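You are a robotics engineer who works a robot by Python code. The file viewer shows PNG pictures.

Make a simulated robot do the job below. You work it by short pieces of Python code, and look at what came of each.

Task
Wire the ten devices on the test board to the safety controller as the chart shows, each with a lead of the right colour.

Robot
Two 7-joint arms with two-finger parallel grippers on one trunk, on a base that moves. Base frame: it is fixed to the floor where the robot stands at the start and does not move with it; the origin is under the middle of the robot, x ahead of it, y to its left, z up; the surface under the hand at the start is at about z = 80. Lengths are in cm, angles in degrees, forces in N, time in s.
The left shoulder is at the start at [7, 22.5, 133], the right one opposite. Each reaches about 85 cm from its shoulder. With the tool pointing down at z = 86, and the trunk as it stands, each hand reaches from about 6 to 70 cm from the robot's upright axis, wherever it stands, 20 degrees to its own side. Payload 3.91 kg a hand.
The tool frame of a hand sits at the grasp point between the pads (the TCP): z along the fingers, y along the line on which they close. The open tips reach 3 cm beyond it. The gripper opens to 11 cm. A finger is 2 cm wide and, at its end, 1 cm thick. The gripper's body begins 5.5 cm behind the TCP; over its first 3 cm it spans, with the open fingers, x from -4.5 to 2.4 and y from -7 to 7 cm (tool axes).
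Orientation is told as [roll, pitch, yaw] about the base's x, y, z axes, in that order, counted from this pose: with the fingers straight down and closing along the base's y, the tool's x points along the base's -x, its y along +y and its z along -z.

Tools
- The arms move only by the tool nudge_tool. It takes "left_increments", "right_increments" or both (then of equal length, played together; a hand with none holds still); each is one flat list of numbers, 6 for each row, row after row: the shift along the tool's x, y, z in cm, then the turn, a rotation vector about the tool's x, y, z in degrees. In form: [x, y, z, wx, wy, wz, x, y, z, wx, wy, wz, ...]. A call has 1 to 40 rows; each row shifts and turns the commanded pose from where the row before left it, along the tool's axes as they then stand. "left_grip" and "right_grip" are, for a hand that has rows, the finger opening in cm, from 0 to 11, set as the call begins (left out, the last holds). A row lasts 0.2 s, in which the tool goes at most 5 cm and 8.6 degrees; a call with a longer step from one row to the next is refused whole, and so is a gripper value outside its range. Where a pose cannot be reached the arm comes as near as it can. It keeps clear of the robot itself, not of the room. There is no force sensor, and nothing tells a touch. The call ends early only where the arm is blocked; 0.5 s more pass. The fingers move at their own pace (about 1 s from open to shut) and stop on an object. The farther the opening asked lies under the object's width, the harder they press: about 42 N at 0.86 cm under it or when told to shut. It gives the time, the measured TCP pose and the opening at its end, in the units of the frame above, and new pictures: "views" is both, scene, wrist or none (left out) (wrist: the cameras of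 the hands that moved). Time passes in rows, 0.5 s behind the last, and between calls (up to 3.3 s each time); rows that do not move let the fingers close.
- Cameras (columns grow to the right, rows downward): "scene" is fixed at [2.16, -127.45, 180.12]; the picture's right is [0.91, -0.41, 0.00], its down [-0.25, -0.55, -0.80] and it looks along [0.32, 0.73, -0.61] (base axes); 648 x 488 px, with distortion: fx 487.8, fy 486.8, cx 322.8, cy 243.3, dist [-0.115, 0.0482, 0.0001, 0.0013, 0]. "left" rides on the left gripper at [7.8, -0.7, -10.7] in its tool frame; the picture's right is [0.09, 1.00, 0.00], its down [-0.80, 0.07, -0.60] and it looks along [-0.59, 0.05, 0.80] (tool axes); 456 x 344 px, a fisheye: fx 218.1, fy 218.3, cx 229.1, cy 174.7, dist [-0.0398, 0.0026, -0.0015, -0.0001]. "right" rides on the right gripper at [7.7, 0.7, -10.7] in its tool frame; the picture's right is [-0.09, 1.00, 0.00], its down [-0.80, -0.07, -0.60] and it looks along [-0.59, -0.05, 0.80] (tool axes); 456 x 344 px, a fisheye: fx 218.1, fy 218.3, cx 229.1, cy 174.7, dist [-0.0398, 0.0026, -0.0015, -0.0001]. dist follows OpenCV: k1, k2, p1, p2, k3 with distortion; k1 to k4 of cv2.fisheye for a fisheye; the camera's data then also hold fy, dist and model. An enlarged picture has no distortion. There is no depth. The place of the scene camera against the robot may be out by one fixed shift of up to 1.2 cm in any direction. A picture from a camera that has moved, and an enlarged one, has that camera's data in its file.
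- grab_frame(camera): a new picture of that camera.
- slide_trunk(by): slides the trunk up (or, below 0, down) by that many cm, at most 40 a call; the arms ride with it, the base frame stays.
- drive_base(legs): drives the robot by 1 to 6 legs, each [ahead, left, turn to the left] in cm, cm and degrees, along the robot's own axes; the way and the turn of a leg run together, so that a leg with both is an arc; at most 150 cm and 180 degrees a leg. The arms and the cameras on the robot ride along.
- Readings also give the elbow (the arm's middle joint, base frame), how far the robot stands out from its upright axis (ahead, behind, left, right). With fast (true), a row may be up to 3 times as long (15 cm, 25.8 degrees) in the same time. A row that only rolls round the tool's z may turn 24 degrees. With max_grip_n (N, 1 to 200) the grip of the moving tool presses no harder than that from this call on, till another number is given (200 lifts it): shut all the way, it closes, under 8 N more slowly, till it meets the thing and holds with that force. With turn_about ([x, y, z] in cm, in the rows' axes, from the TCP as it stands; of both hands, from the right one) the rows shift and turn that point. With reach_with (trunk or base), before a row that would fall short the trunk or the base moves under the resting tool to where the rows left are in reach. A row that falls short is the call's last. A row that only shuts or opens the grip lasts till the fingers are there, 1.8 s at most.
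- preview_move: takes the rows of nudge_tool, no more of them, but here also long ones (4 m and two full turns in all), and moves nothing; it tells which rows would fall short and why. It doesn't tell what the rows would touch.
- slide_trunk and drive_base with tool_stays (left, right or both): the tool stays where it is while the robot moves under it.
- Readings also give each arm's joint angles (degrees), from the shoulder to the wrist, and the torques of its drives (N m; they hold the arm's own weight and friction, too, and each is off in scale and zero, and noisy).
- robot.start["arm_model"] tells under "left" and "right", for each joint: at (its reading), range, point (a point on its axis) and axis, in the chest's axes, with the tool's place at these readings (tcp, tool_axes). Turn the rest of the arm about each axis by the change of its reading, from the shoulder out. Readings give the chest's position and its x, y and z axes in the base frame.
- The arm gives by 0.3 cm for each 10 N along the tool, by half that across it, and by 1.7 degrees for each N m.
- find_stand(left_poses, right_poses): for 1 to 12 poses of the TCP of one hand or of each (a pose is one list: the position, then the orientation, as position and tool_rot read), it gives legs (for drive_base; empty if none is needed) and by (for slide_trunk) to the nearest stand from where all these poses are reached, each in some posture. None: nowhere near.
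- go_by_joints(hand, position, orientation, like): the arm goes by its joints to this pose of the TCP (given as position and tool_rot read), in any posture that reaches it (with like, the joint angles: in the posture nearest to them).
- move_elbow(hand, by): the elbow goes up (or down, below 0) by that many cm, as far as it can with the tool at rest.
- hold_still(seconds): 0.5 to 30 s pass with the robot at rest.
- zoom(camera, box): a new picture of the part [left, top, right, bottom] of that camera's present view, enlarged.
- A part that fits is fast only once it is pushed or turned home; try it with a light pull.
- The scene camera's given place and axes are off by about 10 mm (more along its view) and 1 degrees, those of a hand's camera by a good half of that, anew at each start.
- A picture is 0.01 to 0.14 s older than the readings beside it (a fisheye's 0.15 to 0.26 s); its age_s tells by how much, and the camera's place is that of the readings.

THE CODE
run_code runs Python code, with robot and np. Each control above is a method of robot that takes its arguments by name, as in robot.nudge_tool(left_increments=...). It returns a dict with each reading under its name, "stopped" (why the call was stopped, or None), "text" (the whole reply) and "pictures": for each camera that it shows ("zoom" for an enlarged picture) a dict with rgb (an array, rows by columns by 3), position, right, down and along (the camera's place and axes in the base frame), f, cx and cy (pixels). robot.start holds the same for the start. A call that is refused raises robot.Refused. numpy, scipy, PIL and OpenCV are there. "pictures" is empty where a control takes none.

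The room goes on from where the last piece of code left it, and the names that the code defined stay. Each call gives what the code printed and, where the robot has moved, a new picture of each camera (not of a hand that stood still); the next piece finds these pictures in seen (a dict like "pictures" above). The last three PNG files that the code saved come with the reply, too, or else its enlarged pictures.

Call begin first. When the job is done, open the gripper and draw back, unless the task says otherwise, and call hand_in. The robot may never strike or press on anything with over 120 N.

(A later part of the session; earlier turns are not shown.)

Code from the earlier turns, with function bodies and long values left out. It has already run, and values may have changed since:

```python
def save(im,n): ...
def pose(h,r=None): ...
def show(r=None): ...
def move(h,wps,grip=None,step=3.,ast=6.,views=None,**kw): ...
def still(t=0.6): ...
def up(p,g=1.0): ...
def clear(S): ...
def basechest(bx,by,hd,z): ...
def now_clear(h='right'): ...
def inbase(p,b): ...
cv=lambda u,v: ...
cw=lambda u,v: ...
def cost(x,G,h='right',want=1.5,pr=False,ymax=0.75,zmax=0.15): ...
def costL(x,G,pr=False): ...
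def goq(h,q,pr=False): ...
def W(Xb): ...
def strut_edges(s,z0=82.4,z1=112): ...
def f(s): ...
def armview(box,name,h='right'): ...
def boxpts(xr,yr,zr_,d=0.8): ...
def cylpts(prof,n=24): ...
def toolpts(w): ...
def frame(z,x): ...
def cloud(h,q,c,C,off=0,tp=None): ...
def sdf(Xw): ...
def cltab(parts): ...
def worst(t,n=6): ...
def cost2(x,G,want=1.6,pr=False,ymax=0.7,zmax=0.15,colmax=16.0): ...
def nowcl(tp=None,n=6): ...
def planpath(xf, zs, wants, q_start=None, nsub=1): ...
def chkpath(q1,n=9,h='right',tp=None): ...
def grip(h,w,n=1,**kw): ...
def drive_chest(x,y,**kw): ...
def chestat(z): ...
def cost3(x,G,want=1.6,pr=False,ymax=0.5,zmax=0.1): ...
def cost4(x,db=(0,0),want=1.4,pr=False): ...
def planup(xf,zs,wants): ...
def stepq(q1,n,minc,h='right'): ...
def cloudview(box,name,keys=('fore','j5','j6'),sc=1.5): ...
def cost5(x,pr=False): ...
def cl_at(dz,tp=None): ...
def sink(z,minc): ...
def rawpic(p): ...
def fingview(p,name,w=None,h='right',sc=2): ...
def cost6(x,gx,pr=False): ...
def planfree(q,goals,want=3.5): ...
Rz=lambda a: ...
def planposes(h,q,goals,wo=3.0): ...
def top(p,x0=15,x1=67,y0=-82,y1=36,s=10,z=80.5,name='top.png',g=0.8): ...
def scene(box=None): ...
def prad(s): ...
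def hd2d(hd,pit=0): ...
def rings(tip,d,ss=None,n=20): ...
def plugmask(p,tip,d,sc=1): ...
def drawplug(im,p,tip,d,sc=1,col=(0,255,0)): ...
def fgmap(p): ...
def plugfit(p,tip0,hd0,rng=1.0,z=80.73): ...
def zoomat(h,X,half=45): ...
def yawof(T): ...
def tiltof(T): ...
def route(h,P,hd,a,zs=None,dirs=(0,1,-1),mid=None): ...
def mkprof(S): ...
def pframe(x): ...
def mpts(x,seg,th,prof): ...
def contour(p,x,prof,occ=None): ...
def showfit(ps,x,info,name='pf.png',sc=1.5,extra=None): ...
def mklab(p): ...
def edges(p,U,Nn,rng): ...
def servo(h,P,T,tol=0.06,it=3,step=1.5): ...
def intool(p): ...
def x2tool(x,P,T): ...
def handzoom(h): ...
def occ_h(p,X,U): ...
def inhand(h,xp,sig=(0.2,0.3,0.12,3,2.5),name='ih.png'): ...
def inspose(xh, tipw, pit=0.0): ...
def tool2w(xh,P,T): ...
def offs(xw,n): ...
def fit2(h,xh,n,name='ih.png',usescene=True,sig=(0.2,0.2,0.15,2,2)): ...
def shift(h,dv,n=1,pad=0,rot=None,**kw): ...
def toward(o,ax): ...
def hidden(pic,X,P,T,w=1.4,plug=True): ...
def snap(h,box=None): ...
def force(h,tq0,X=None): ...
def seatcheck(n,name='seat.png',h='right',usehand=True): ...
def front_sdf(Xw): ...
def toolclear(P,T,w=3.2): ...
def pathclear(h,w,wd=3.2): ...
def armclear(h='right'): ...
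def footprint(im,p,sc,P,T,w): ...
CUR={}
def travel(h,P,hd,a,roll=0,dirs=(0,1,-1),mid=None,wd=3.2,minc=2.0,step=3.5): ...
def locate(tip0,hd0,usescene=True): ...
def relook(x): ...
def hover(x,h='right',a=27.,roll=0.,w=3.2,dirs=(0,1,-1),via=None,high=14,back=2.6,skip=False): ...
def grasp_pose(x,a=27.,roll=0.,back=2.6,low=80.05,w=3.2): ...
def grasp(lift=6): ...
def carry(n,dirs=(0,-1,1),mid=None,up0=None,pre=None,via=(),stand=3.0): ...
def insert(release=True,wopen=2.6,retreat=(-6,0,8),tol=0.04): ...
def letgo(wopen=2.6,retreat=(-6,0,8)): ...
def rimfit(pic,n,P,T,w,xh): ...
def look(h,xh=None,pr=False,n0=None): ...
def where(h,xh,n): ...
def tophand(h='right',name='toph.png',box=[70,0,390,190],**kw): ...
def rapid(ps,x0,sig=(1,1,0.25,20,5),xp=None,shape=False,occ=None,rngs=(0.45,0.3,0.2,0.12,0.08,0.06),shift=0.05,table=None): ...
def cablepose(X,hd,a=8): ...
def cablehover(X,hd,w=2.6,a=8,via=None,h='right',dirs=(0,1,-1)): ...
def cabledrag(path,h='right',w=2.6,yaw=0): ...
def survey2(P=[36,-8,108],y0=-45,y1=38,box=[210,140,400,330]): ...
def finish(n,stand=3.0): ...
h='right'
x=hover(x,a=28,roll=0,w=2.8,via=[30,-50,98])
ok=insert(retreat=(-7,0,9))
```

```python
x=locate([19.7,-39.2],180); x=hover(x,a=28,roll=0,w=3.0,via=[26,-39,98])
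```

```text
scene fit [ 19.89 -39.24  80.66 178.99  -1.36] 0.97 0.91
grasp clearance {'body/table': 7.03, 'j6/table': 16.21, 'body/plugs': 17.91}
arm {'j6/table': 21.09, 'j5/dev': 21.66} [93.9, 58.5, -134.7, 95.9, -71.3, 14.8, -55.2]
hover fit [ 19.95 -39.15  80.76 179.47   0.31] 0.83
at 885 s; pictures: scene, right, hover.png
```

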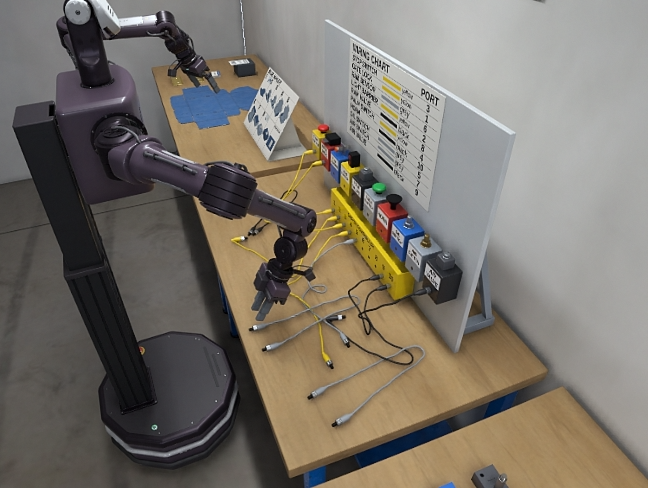

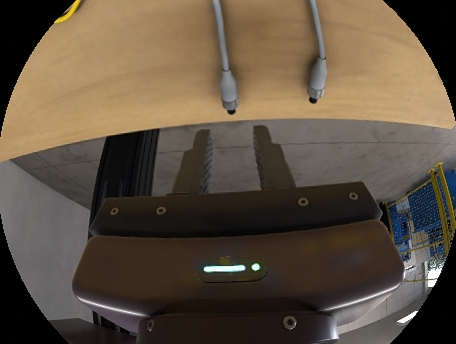

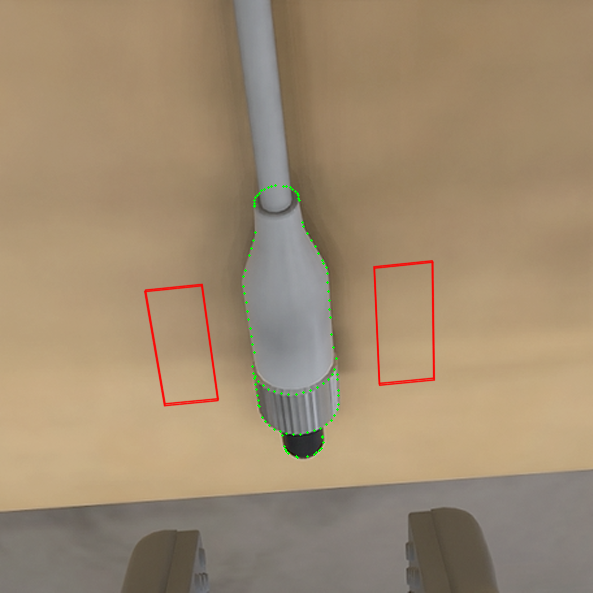

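```python
if grasp(5): carry('p6',up0=[27,-35,99],pre=[48,-23.5,92],mid=[35,-20,106],dirs=(-1,0))
```

```text
h0 0.34 F down [ 0.  -0.3  0.7] width 1.34 1.34 prior [ 4.09  0.03 -2.19  0.3   1.49] inhand [ 4.11 -0.04 -2.15 -0.69  1.64] 0.88
arm {'j6/dev': 11.77, 'j5/dev': 13.22} [78.4, 36.5, -113.0, 76.2, -36.8, -21.0, 128.4] w 1.34
holes 2 e [ 0.06 -0.   -0.01  0.    0.03  0.02] inl 0.87 inhand [ 4.37  0.02 -2.26  0.26  2.69] off [-2.48  0.01 -0.12  1.07  0.97]
at 900 s; pictures: scene, right, ih.png, pre.png
```

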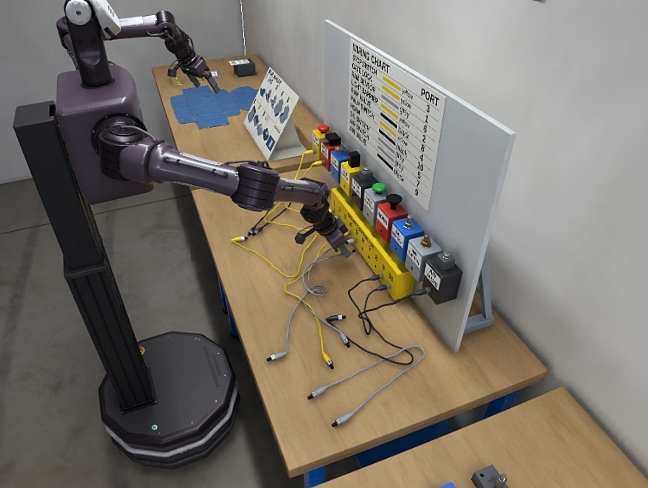

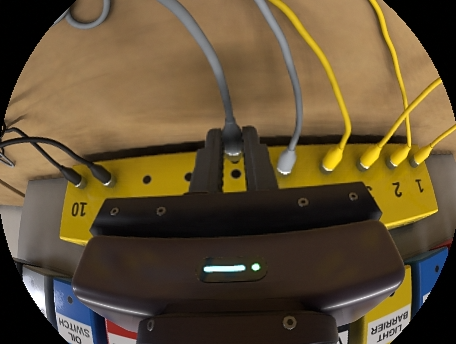

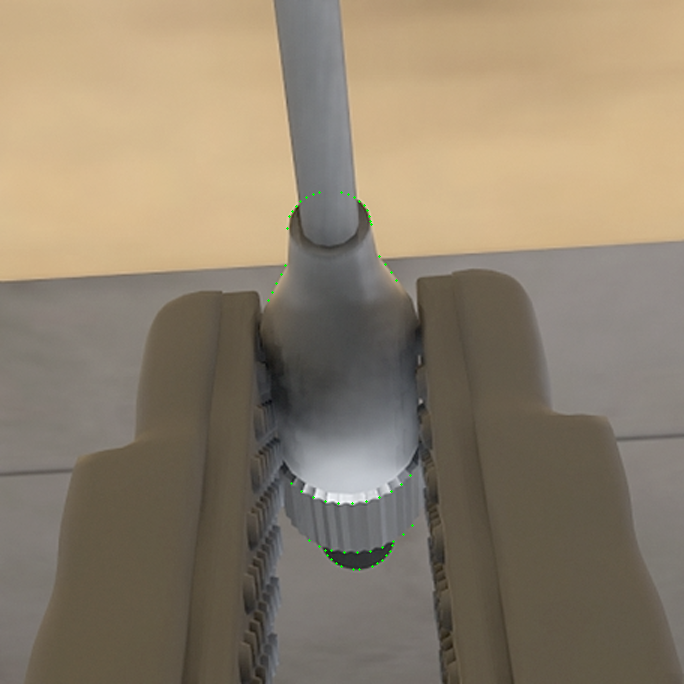

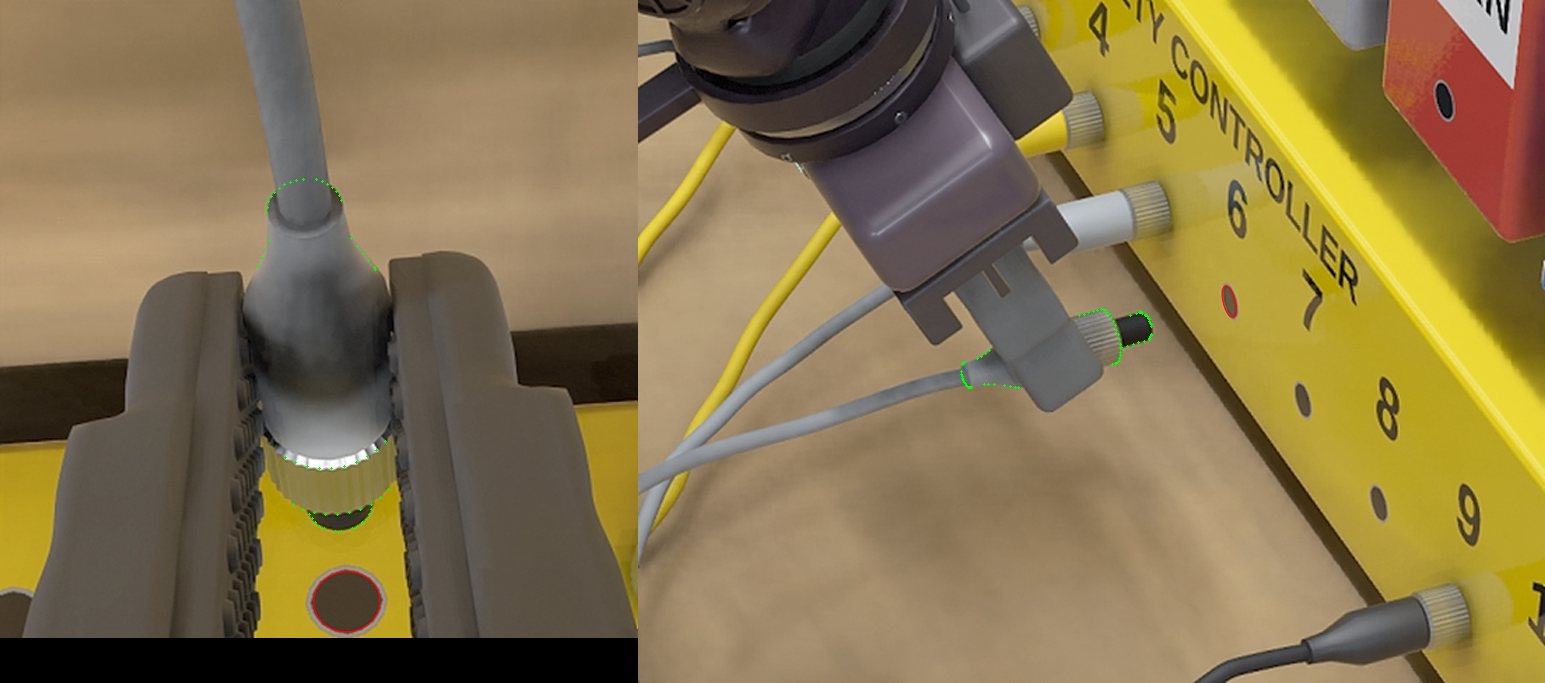

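```python
ok=insert(retreat=(-7,0,9)); print(ok)
if ok: survey2([33,-30,108],-78,4,[230,200,440,430])
```

```text
align [-0.75  0.18 -0.13 -0.   -0.02] 2R [-0.15 -0.08  0.01]
align [-0.75 -0.09 -0.02  0.   -0.01] 2R [-0.03  0.02 -0.03]
align [-0.79  0.06  0.05 -0.07  0.08] 2R [-0.03 -0.06  0.03]
align [-0.76 -0.05  0.06 -0.04  0.11] 2R [0.04 0.05 0.03]
align [-0.75 -0.01 -0.02 -0.07  0.03] 2R [ 0.12 -0.03 -0.  ]
enter [ 0.33  0.    0.01 -0.04 -0.12] 2 [ 5.3  1.2 -1.5]
push [ 0.67  0.02  0.02 -0.08 -0.29] 2 [15.2  1.8 -7.9]
push [ 1.19 -0.03 -0.04 -0.   -0.37] 2 [16.   1.3 -7.6]
push [ 1.12  0.01  0.01 -0.03 -0.43] 2 [ 21.6   1.7 -10.4]
relax [ 1.19 -0.02 -0.04 -0.05 -0.09] 2 [ 6.9  0.1 -3.8]
p6 seat [ 1.13  0.03  0.02 -0.02 -0.12] 0.77
True
at 922 s; pictures: scene, right, seat.png, weave.png, toph.png
```

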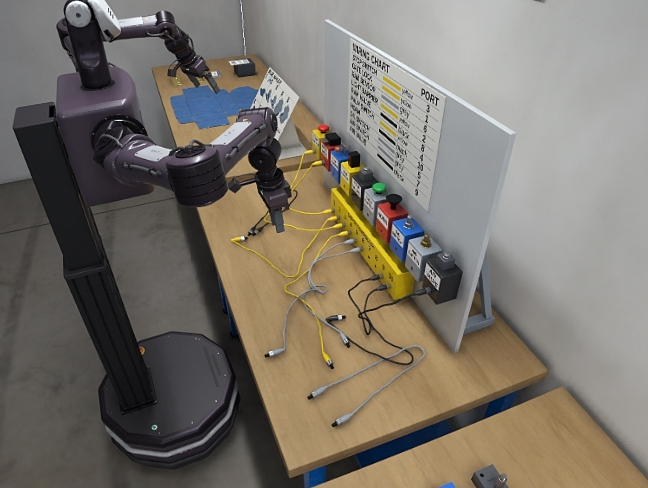

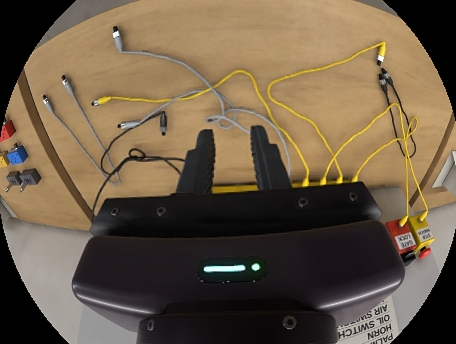

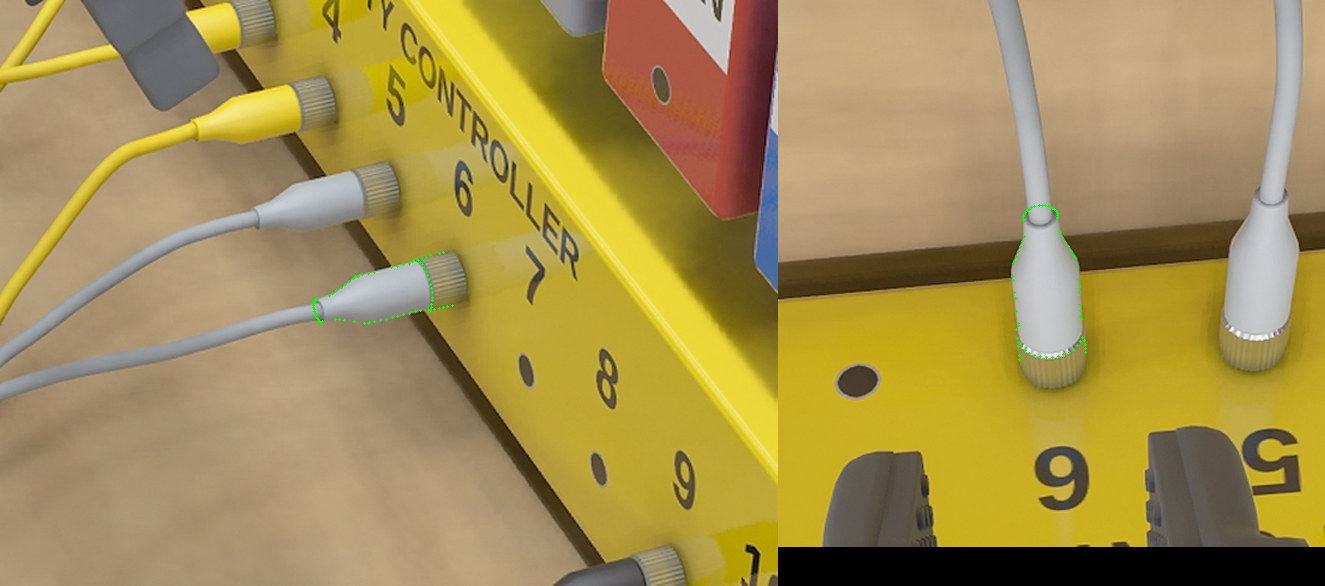

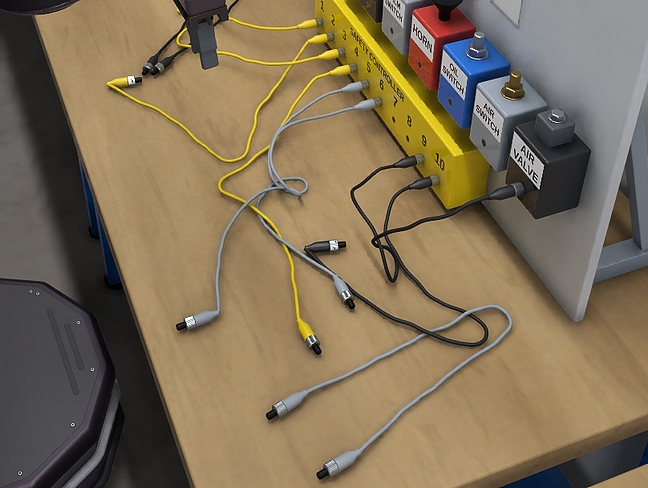

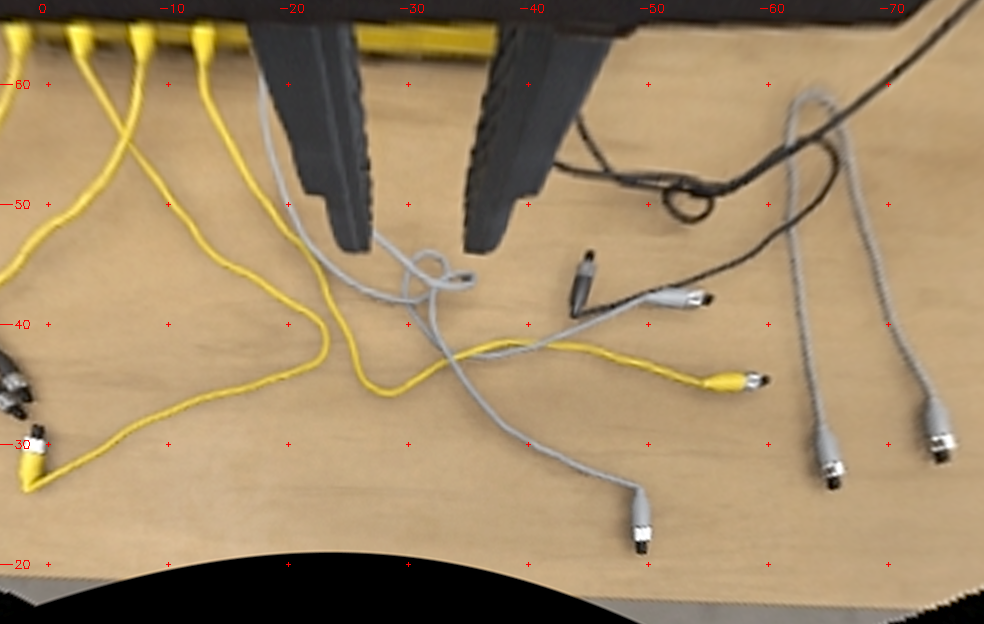

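```python
x=locate([28.6,-74.3],-172); drive_chest(-7,-14); x=hover(x,a=28,roll=0,w=3.0,via=[32,-70,100])
```

```text
scene fit [  28.53  -74.43   80.68 -170.63   -0.39] 0.96 0.98
grasp clearance {'body/table': 7.03, 'j6/plugs': 14.15, 'body/plugs': 15.15}
route -170 right hand would fall short: row 6, 7, 8, 9, 10, 11, 12, 13, 14, 15, 16, 17, 18, 19, 20, 21, 22, 23, 24 (row 6: joint 5, 7 at its end (1 is at the shoulder); sh
route 190 right hand would fall short: row 22, 23, 24, 25 (row 22: joint 3, 5 at its end (1 is at the shoulder); short by 0.4 cm and 3.0 degrees; another posture of the a
Traceback (most recent call last):
  File "code158", line 1, in <module>
    x=locate([28.6,-74.3],-172); drive_chest(-7,-14); x=hover(x,a=28,roll=0,w=3.0,via=[32,-70,100])
                                                        ~~~~~^^^^^^^^^^^^^^^^^^^^^^^^^^^^^^^^^^^^^^
  File "code98", line 7, in hover
    if not skip: travel(h,Pv,x[3],a,roll,dirs)
                 ~~~~~~^^^^^^^^^^^^^^^^^^^^^^^
  File "code96", line 39, in travel
    if w is None: raise RuntimeError('no route')
                  ^^^^^^^^^^^^^^^^^^^^^^^^^^^^^^
RuntimeError: no route
at 924 s; pictures: scene, right, left, 1440_zoom.png
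```

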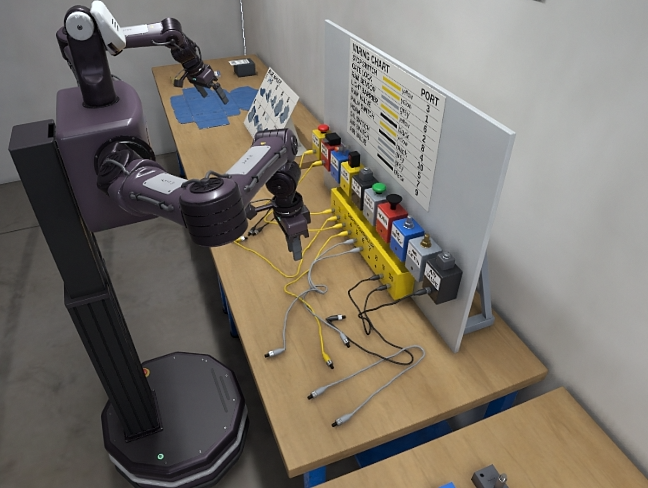

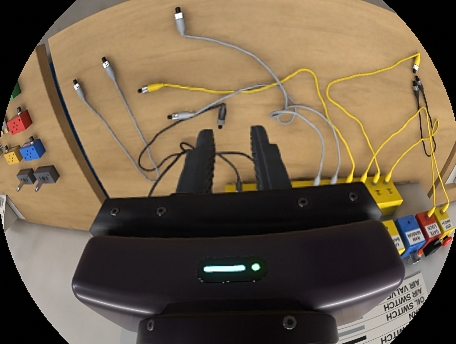

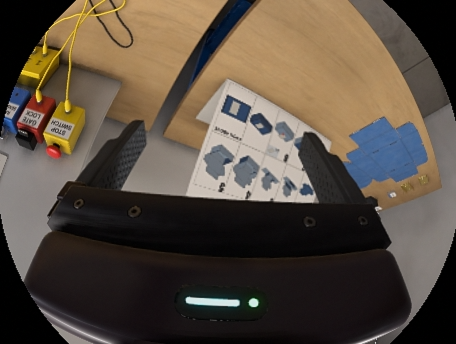

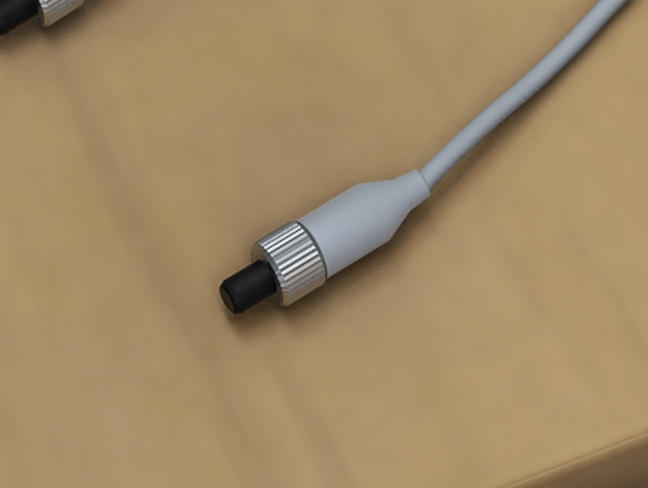

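```python
x=hover(x,a=28,roll=0,w=3.0,via=[30,-70,92],dirs=(1,0))
```

```text
grasp clearance {'body/table': 7.03, 'j6/plugs': 14.15, 'body/plugs': 15.15}
Traceback (most recent call last):
  File "code159", line 1, in <module>
    x=hover(x,a=28,roll=0,w=3.0,via=[30,-70,92],dirs=(1,0))
  File "code98", line 9, in hover
    if 'every' not in t or min(pc.values())<0.7: raise RuntimeError(str(pc)+t)
                                                 ^^^^^^^^^^^^^^^^^^^^^^^^^^^^^
RuntimeError: {'body/table': 12.03}right hand would fall short: row 4, 5 (row 4: joint 3 at its end (1 is at the shoulder); short by 1.5 cm and 0.0 degrees; another posture of the arm reaches the last pose; with reach_with the robot looks for a place from which the rows are in reach)
at 930 s; pictures: scene, right
```

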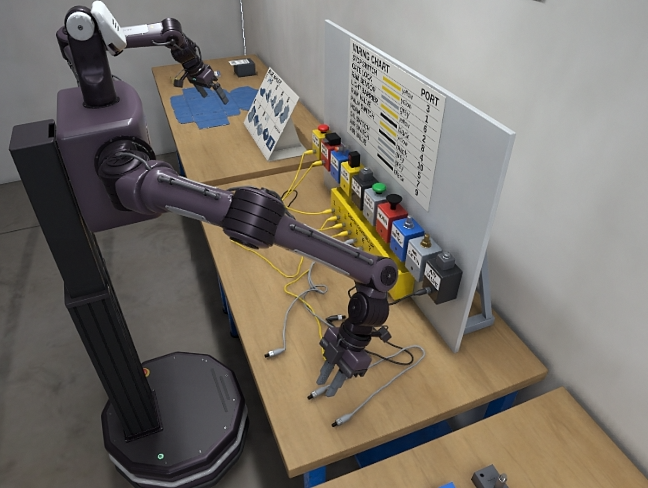

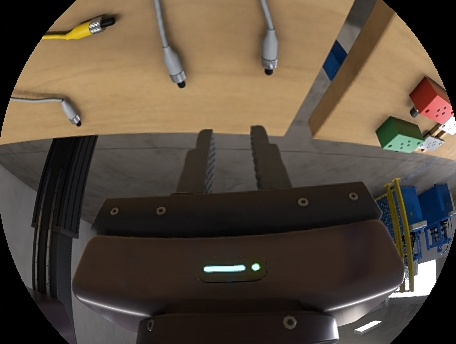

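```python
drive_chest(-6,-27,tool_stays='right'); show(); x=hover(x,a=28,roll=0,w=3.0,via=[30,-72,92],skip=True)
```

```text
left [34.17, 27.8, 117.07] [-2.6, -26.9, 26.6] w 10.99 q [38.7, 115.8, -36.3, 111.7, -63.1, 6.8, 127.6] el [-6.07, 23.4, 141.11]
right [29.77, -69.55, 91.77] [0.2, -28.3, -170.9] w 2.65 q [99.1, 56.0, -135.0, 85.1, -80.4, 16.7, -74.9] el [18.93, -72.84, 131.91]
t 933.5 base [-6.42, -26.54, 0.7] chest [-6.02, -26.96, 130.66] stopped None
grasp clearance {'body/table': 7.03, 'j6/plugs': 14.15, 'body/plugs': 15.15}
arm {'j5/dev': 14.27, 'j5/plugs': 15.49} [91.4, 49.7, -136.7, 67.6, -75.7, 21.7, -84.6]
hover fit [  28.59  -74.27   80.72 -170.82   -0.33] 0.84
at 936 s; pictures: scene, right, left, hover.png
```

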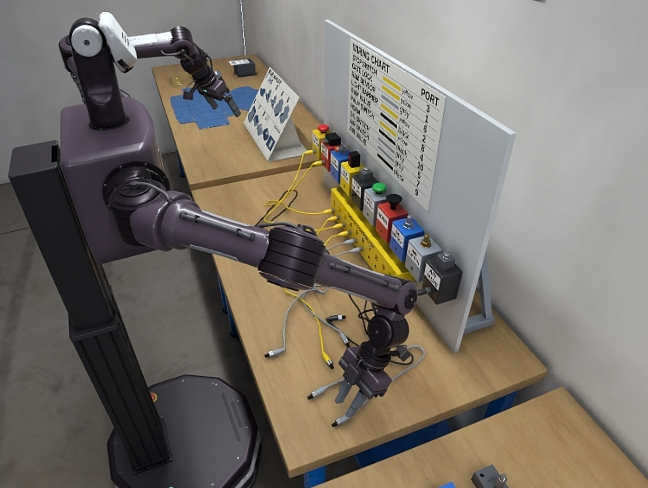

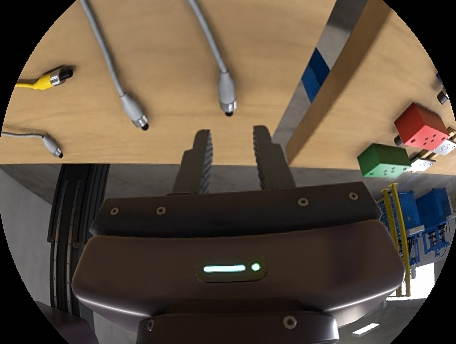

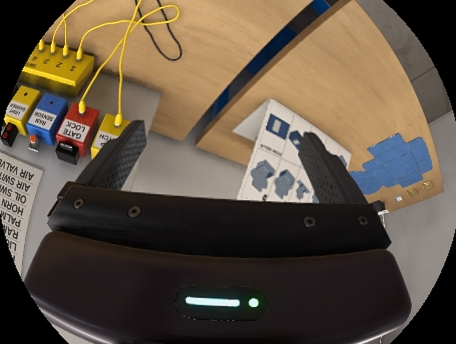

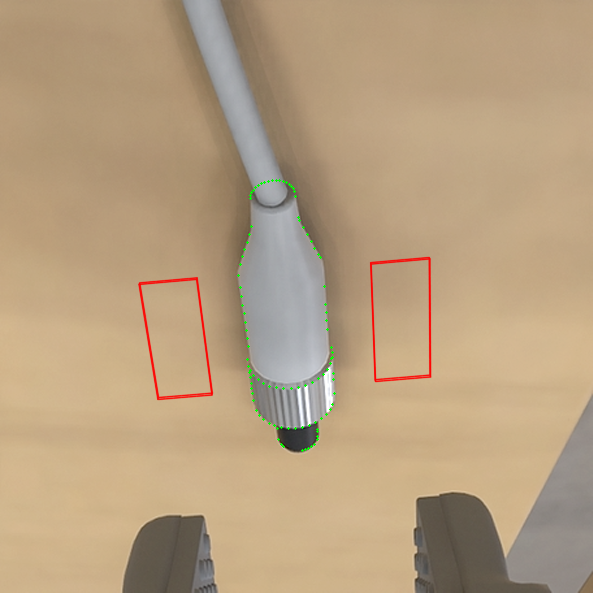

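```python
if grasp(5):
    P,T=pose(h); move(h,[(np.array([31,-66,93.]),T)],step=2)
    travel(h,[32,-52,100],90,15,0,(-1,0),None,1.4,step=2.5); drive_chest(-7,-11,tool_stays='right')
    travel(h,[37,-36,100],10,25,0,(0,),None,1.4,step=2.5); still(0.8); show(); save(up(scene([240,230,450,440])),'weave.png')
```

```text
h0 0.27 F down [-0.1 -0.2  0.5] width 1.35 1.35 prior [ 4.09  0.03 -2.26  0.3   1.47] inhand [ 4.09  0.01 -2.27  0.18  1.58] 0.89
left [33.43, 43.26, 116.99] [-2.5, -26.9, 26.6] w 10.99 q [38.9, 115.5, -36.6, 111.6, -63.2, 6.5, 127.5] el [-6.88, 38.65, 140.99]
right [36.87, -36.03, 100.08] [-0.4, -25.2, 10.3] w 1.35 q [96.0, 72.7, -111.2, 127.7, -56.8, -25.0, 128.2] el [10.85, -61.63, 131.29]
t 954.9 base [-7.4, -11.59, 0.3] chest [-6.89, -11.3, 130.88] stopped None
at 955 s; pictures: scene, right, left, ih.png, weave.png
```

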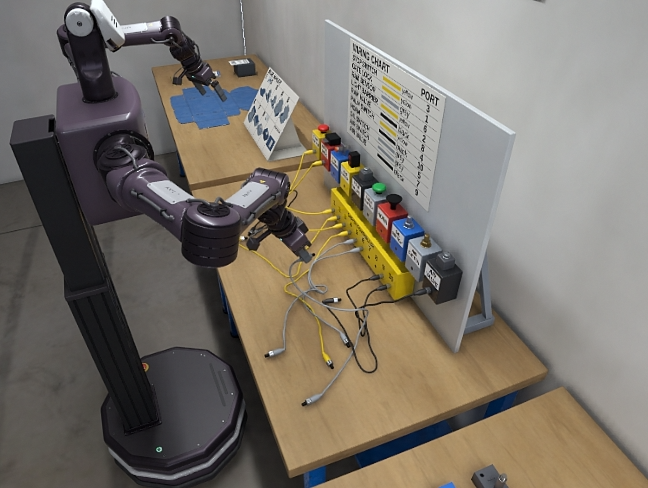

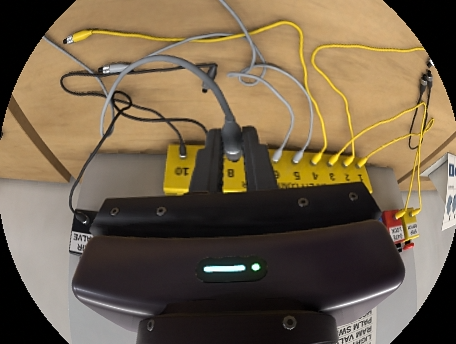

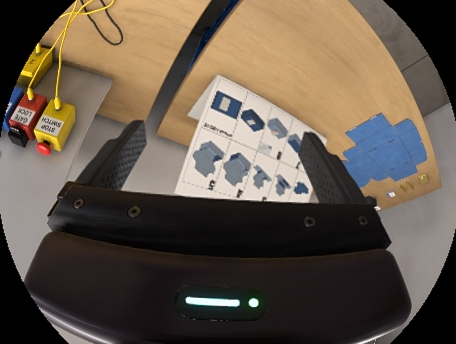

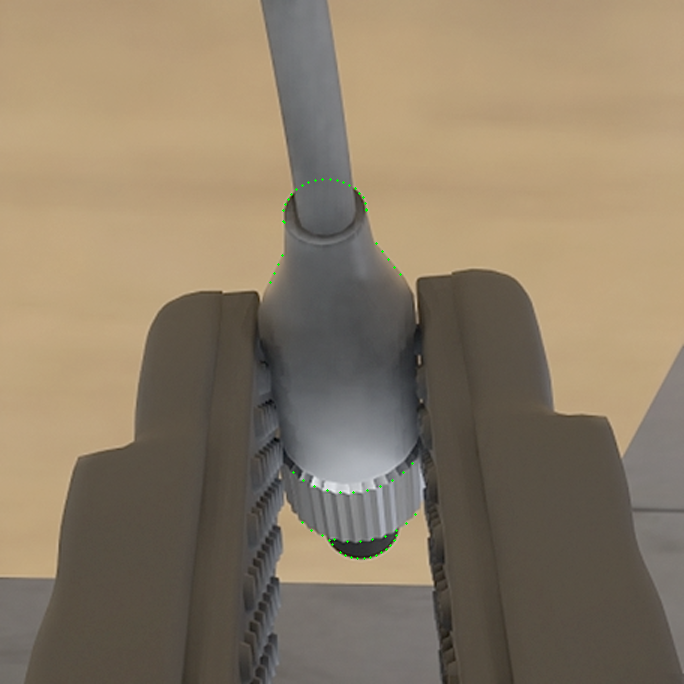

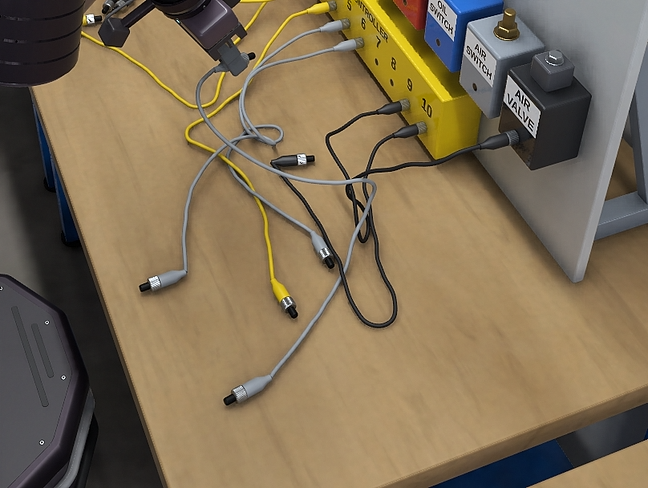

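```python
carry('p7',up0=[40,-34,99],pre=[50,-29.3,90.5],dirs=(0,))
```

```text
arm {'j6/dev': 11.93, 'j5/dev': 12.82} [77.2, 31.0, -110.2, 75.9, -40.8, -25.1, 133.0] w 1.35
holes 1 e [-0.03 -0.11  0.    0.04 -0.02 -0.  ] inl 0.89 inhand [ 4.29  0.01 -2.37  0.24  2.5 ] off [-2.7   0.21 -0.12  0.14  0.9 ]
at 960 s; pictures: scene, right, pre.png
```

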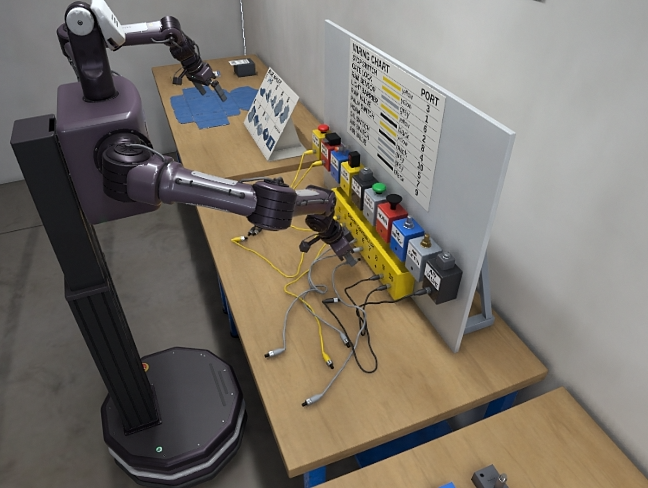

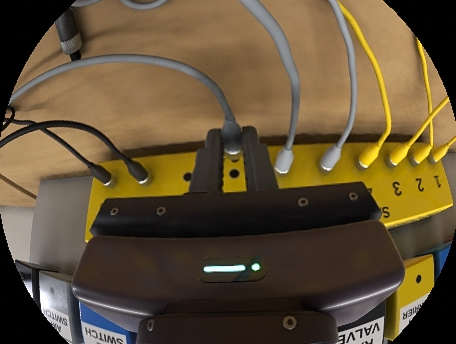

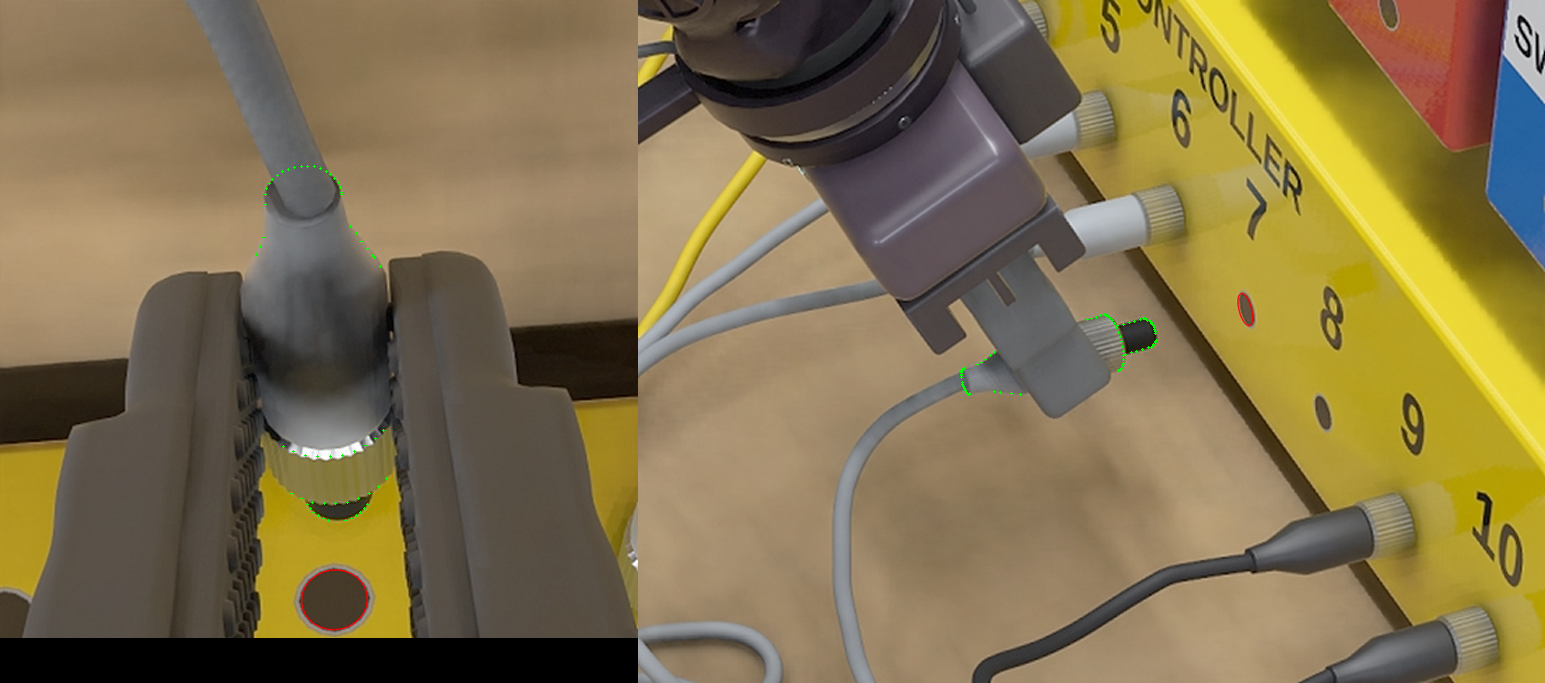

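```python
ok=insert(retreat=(-7,0,9)); print(ok)
if ok: survey2([33,-36,108],-78,4,[230,200,440,430])
```

```text
align [-0.59 -0.17 -0.   -0.17  0.24] 2R [-0.02  0.03 -0.03]
align [-0.55  0.06  0.01 -0.15  0.2 ] 2R [-0.01 -0.    0.01]
align [-0.52 -0.05  0.04 -0.19  0.22] 2R [-0.1  -0.02  0.01]
align [-0.59 -0.   -0.03 -0.31  0.21] 2R [-0.04  0.05  0.01]
enter [ 0.4  -0.   -0.1  -0.16  0.16] 2R [ 4.9 -1.  -3.8]
push [ 0.73  0.01 -0.05 -0.11 -0.49] 1 [13.7  1.8 -5.8]
push [ 1.18  0.01 -0.06  0.02 -0.54] 1 [16.1  1.1 -6.4]
push [ 1.18  0.01 -0.07  0.   -0.58] 1 [ 23.    2.5 -10.9]
relax [ 1.22  0.01 -0.07 -0.18 -0.18] 1 [ 5.7  1.4 -2.4]
p7 seat [ 1.1  -0.    0.03 -0.29  0.07] 0.91
True
at 981 s; pictures: scene, right, seat.png, weave.png, toph.png
```

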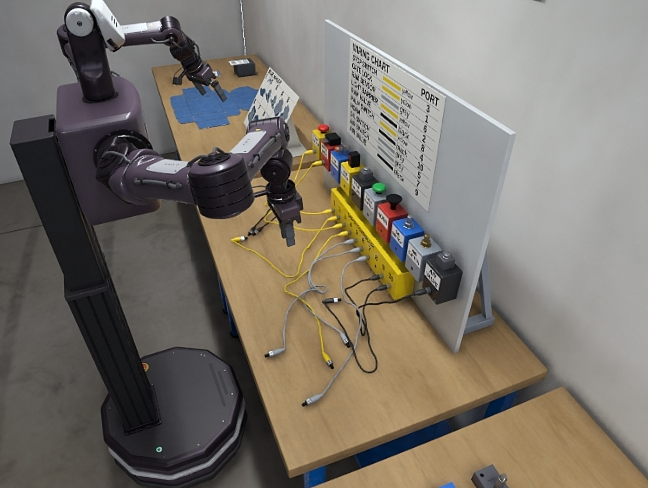

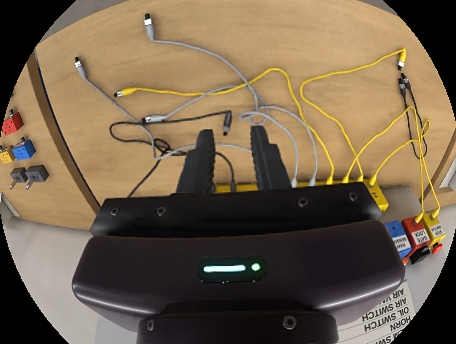

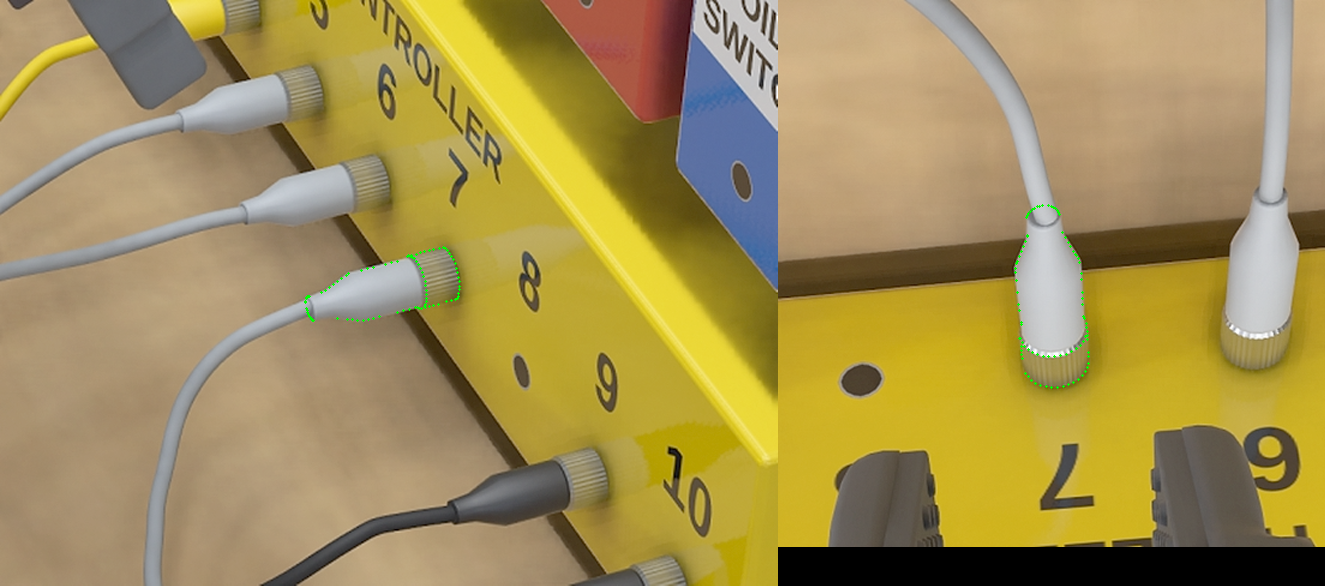

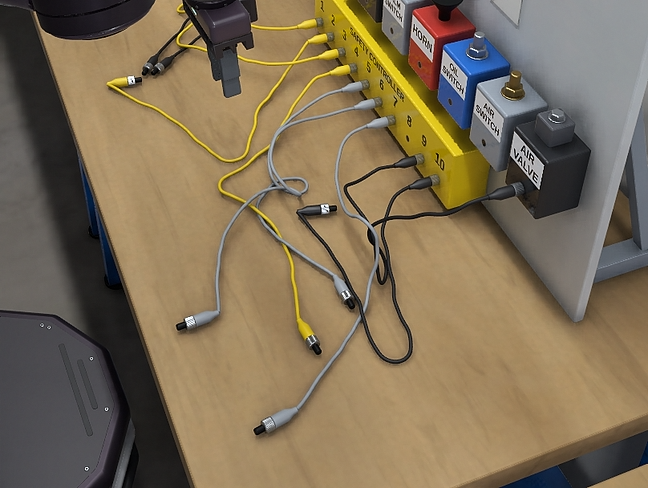

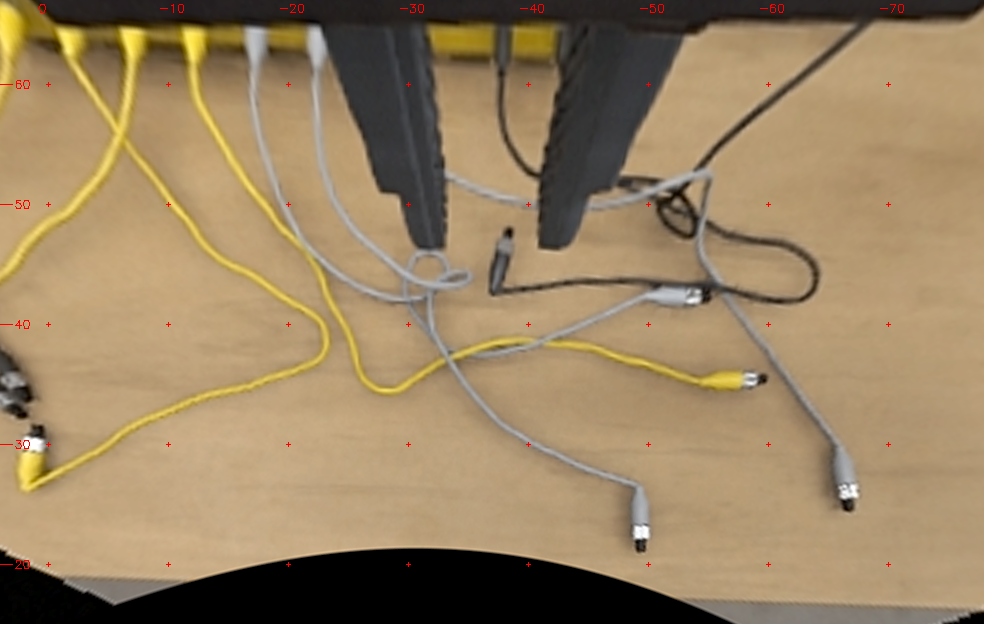

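```python
x=locate([31.5,0.8],-6); drive_chest(-7.5,22); x=hover(x,a=28,roll=0,w=2.4,via=[30,0,97])
```

```text
scene fit [31.44  0.3  80.71 -8.39 -0.77] 0.76 0.72
grasp clearance {'body/table': 7.03, 'j6/table': 16.21, 'fing/plugs': 27.98}
arm {'j6/table': 21.02, 'j5/table': 26.34} [71.2, 62.4, -120.0, 127.7, -32.7, -58.2, 139.2]
hover fit [31.5   0.6  80.71 -9.78 -0.41] 0.84
at 987 s; pictures: scene, right, left, hover.png
```

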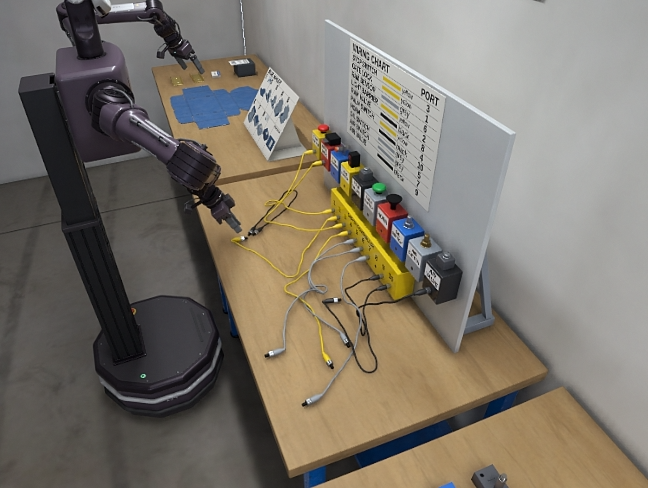

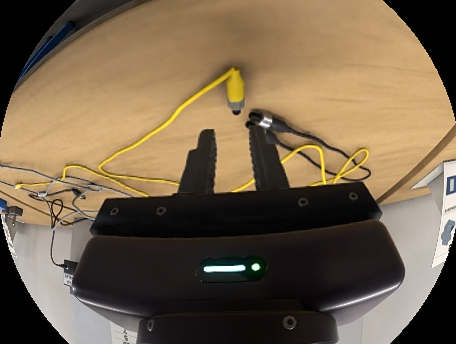

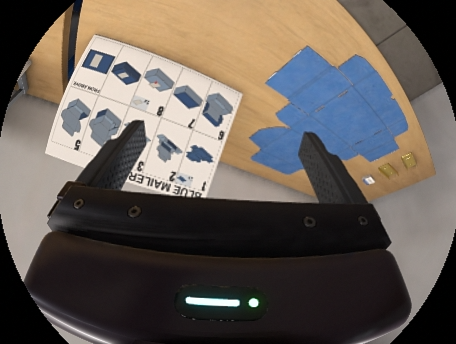

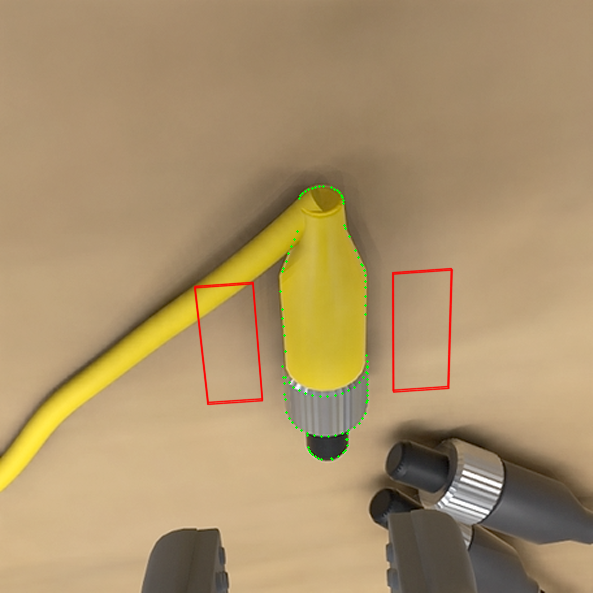

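```python
_gp=grasp_pose
def grasp_pose(x,a,roll=0,w=3.2,back=2.6,**k):
    dy=CUR.get('dyaw',0)
    if dy:
        x=np.array(x,float).copy(); c=x[:3]-back*hd2d(x[3]); x[3]+=dy; x[:3]=c+back*hd2d(x[3])
    return _gp(x,a,roll,w=w,back=back,**k)
CUR['dyaw']=14; CUR['back']=2.45; x=relook(x)
```

```text
hover fit [31.51  0.59 80.72 -9.86 -0.07] 0.78
at 987 s; pictures: hover.png
```

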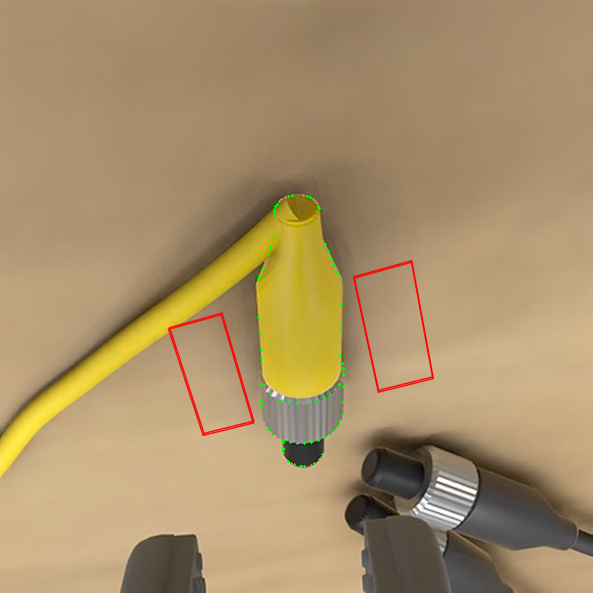

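```python
g=grasp(5); CUR['dyaw']=0
if g: carry('LIGHT',up0=[33,-3,100],pre=[46,-8.5,104],dirs=(0,))
```

```text
h0 0.21 F down [-1.1 -0.2  0.9] width 1.31 1.35 prior [ 3.87  0.03 -2.32  0.3   1.39] inhand [ 3.94  0.01 -2.08 -0.05  2.29] 0.74
arm {'j6/dev': 13.12, 'j6/board': 17.51} [90.5, 53.3, -101.8, 85.4, -55.3, -14.6, 121.9] w 1.35
holes 4 e [-0.03 -0.05  0.01  0.03 -0.02 -0.  ] inl 0.78 inhand [ 4.35 -0.01 -2.27 -0.05  4.35] off [-2.43 -0.16 -0.04  0.05  2.16]
at 999 s; pictures: scene, right, ih.png, pre.png
```

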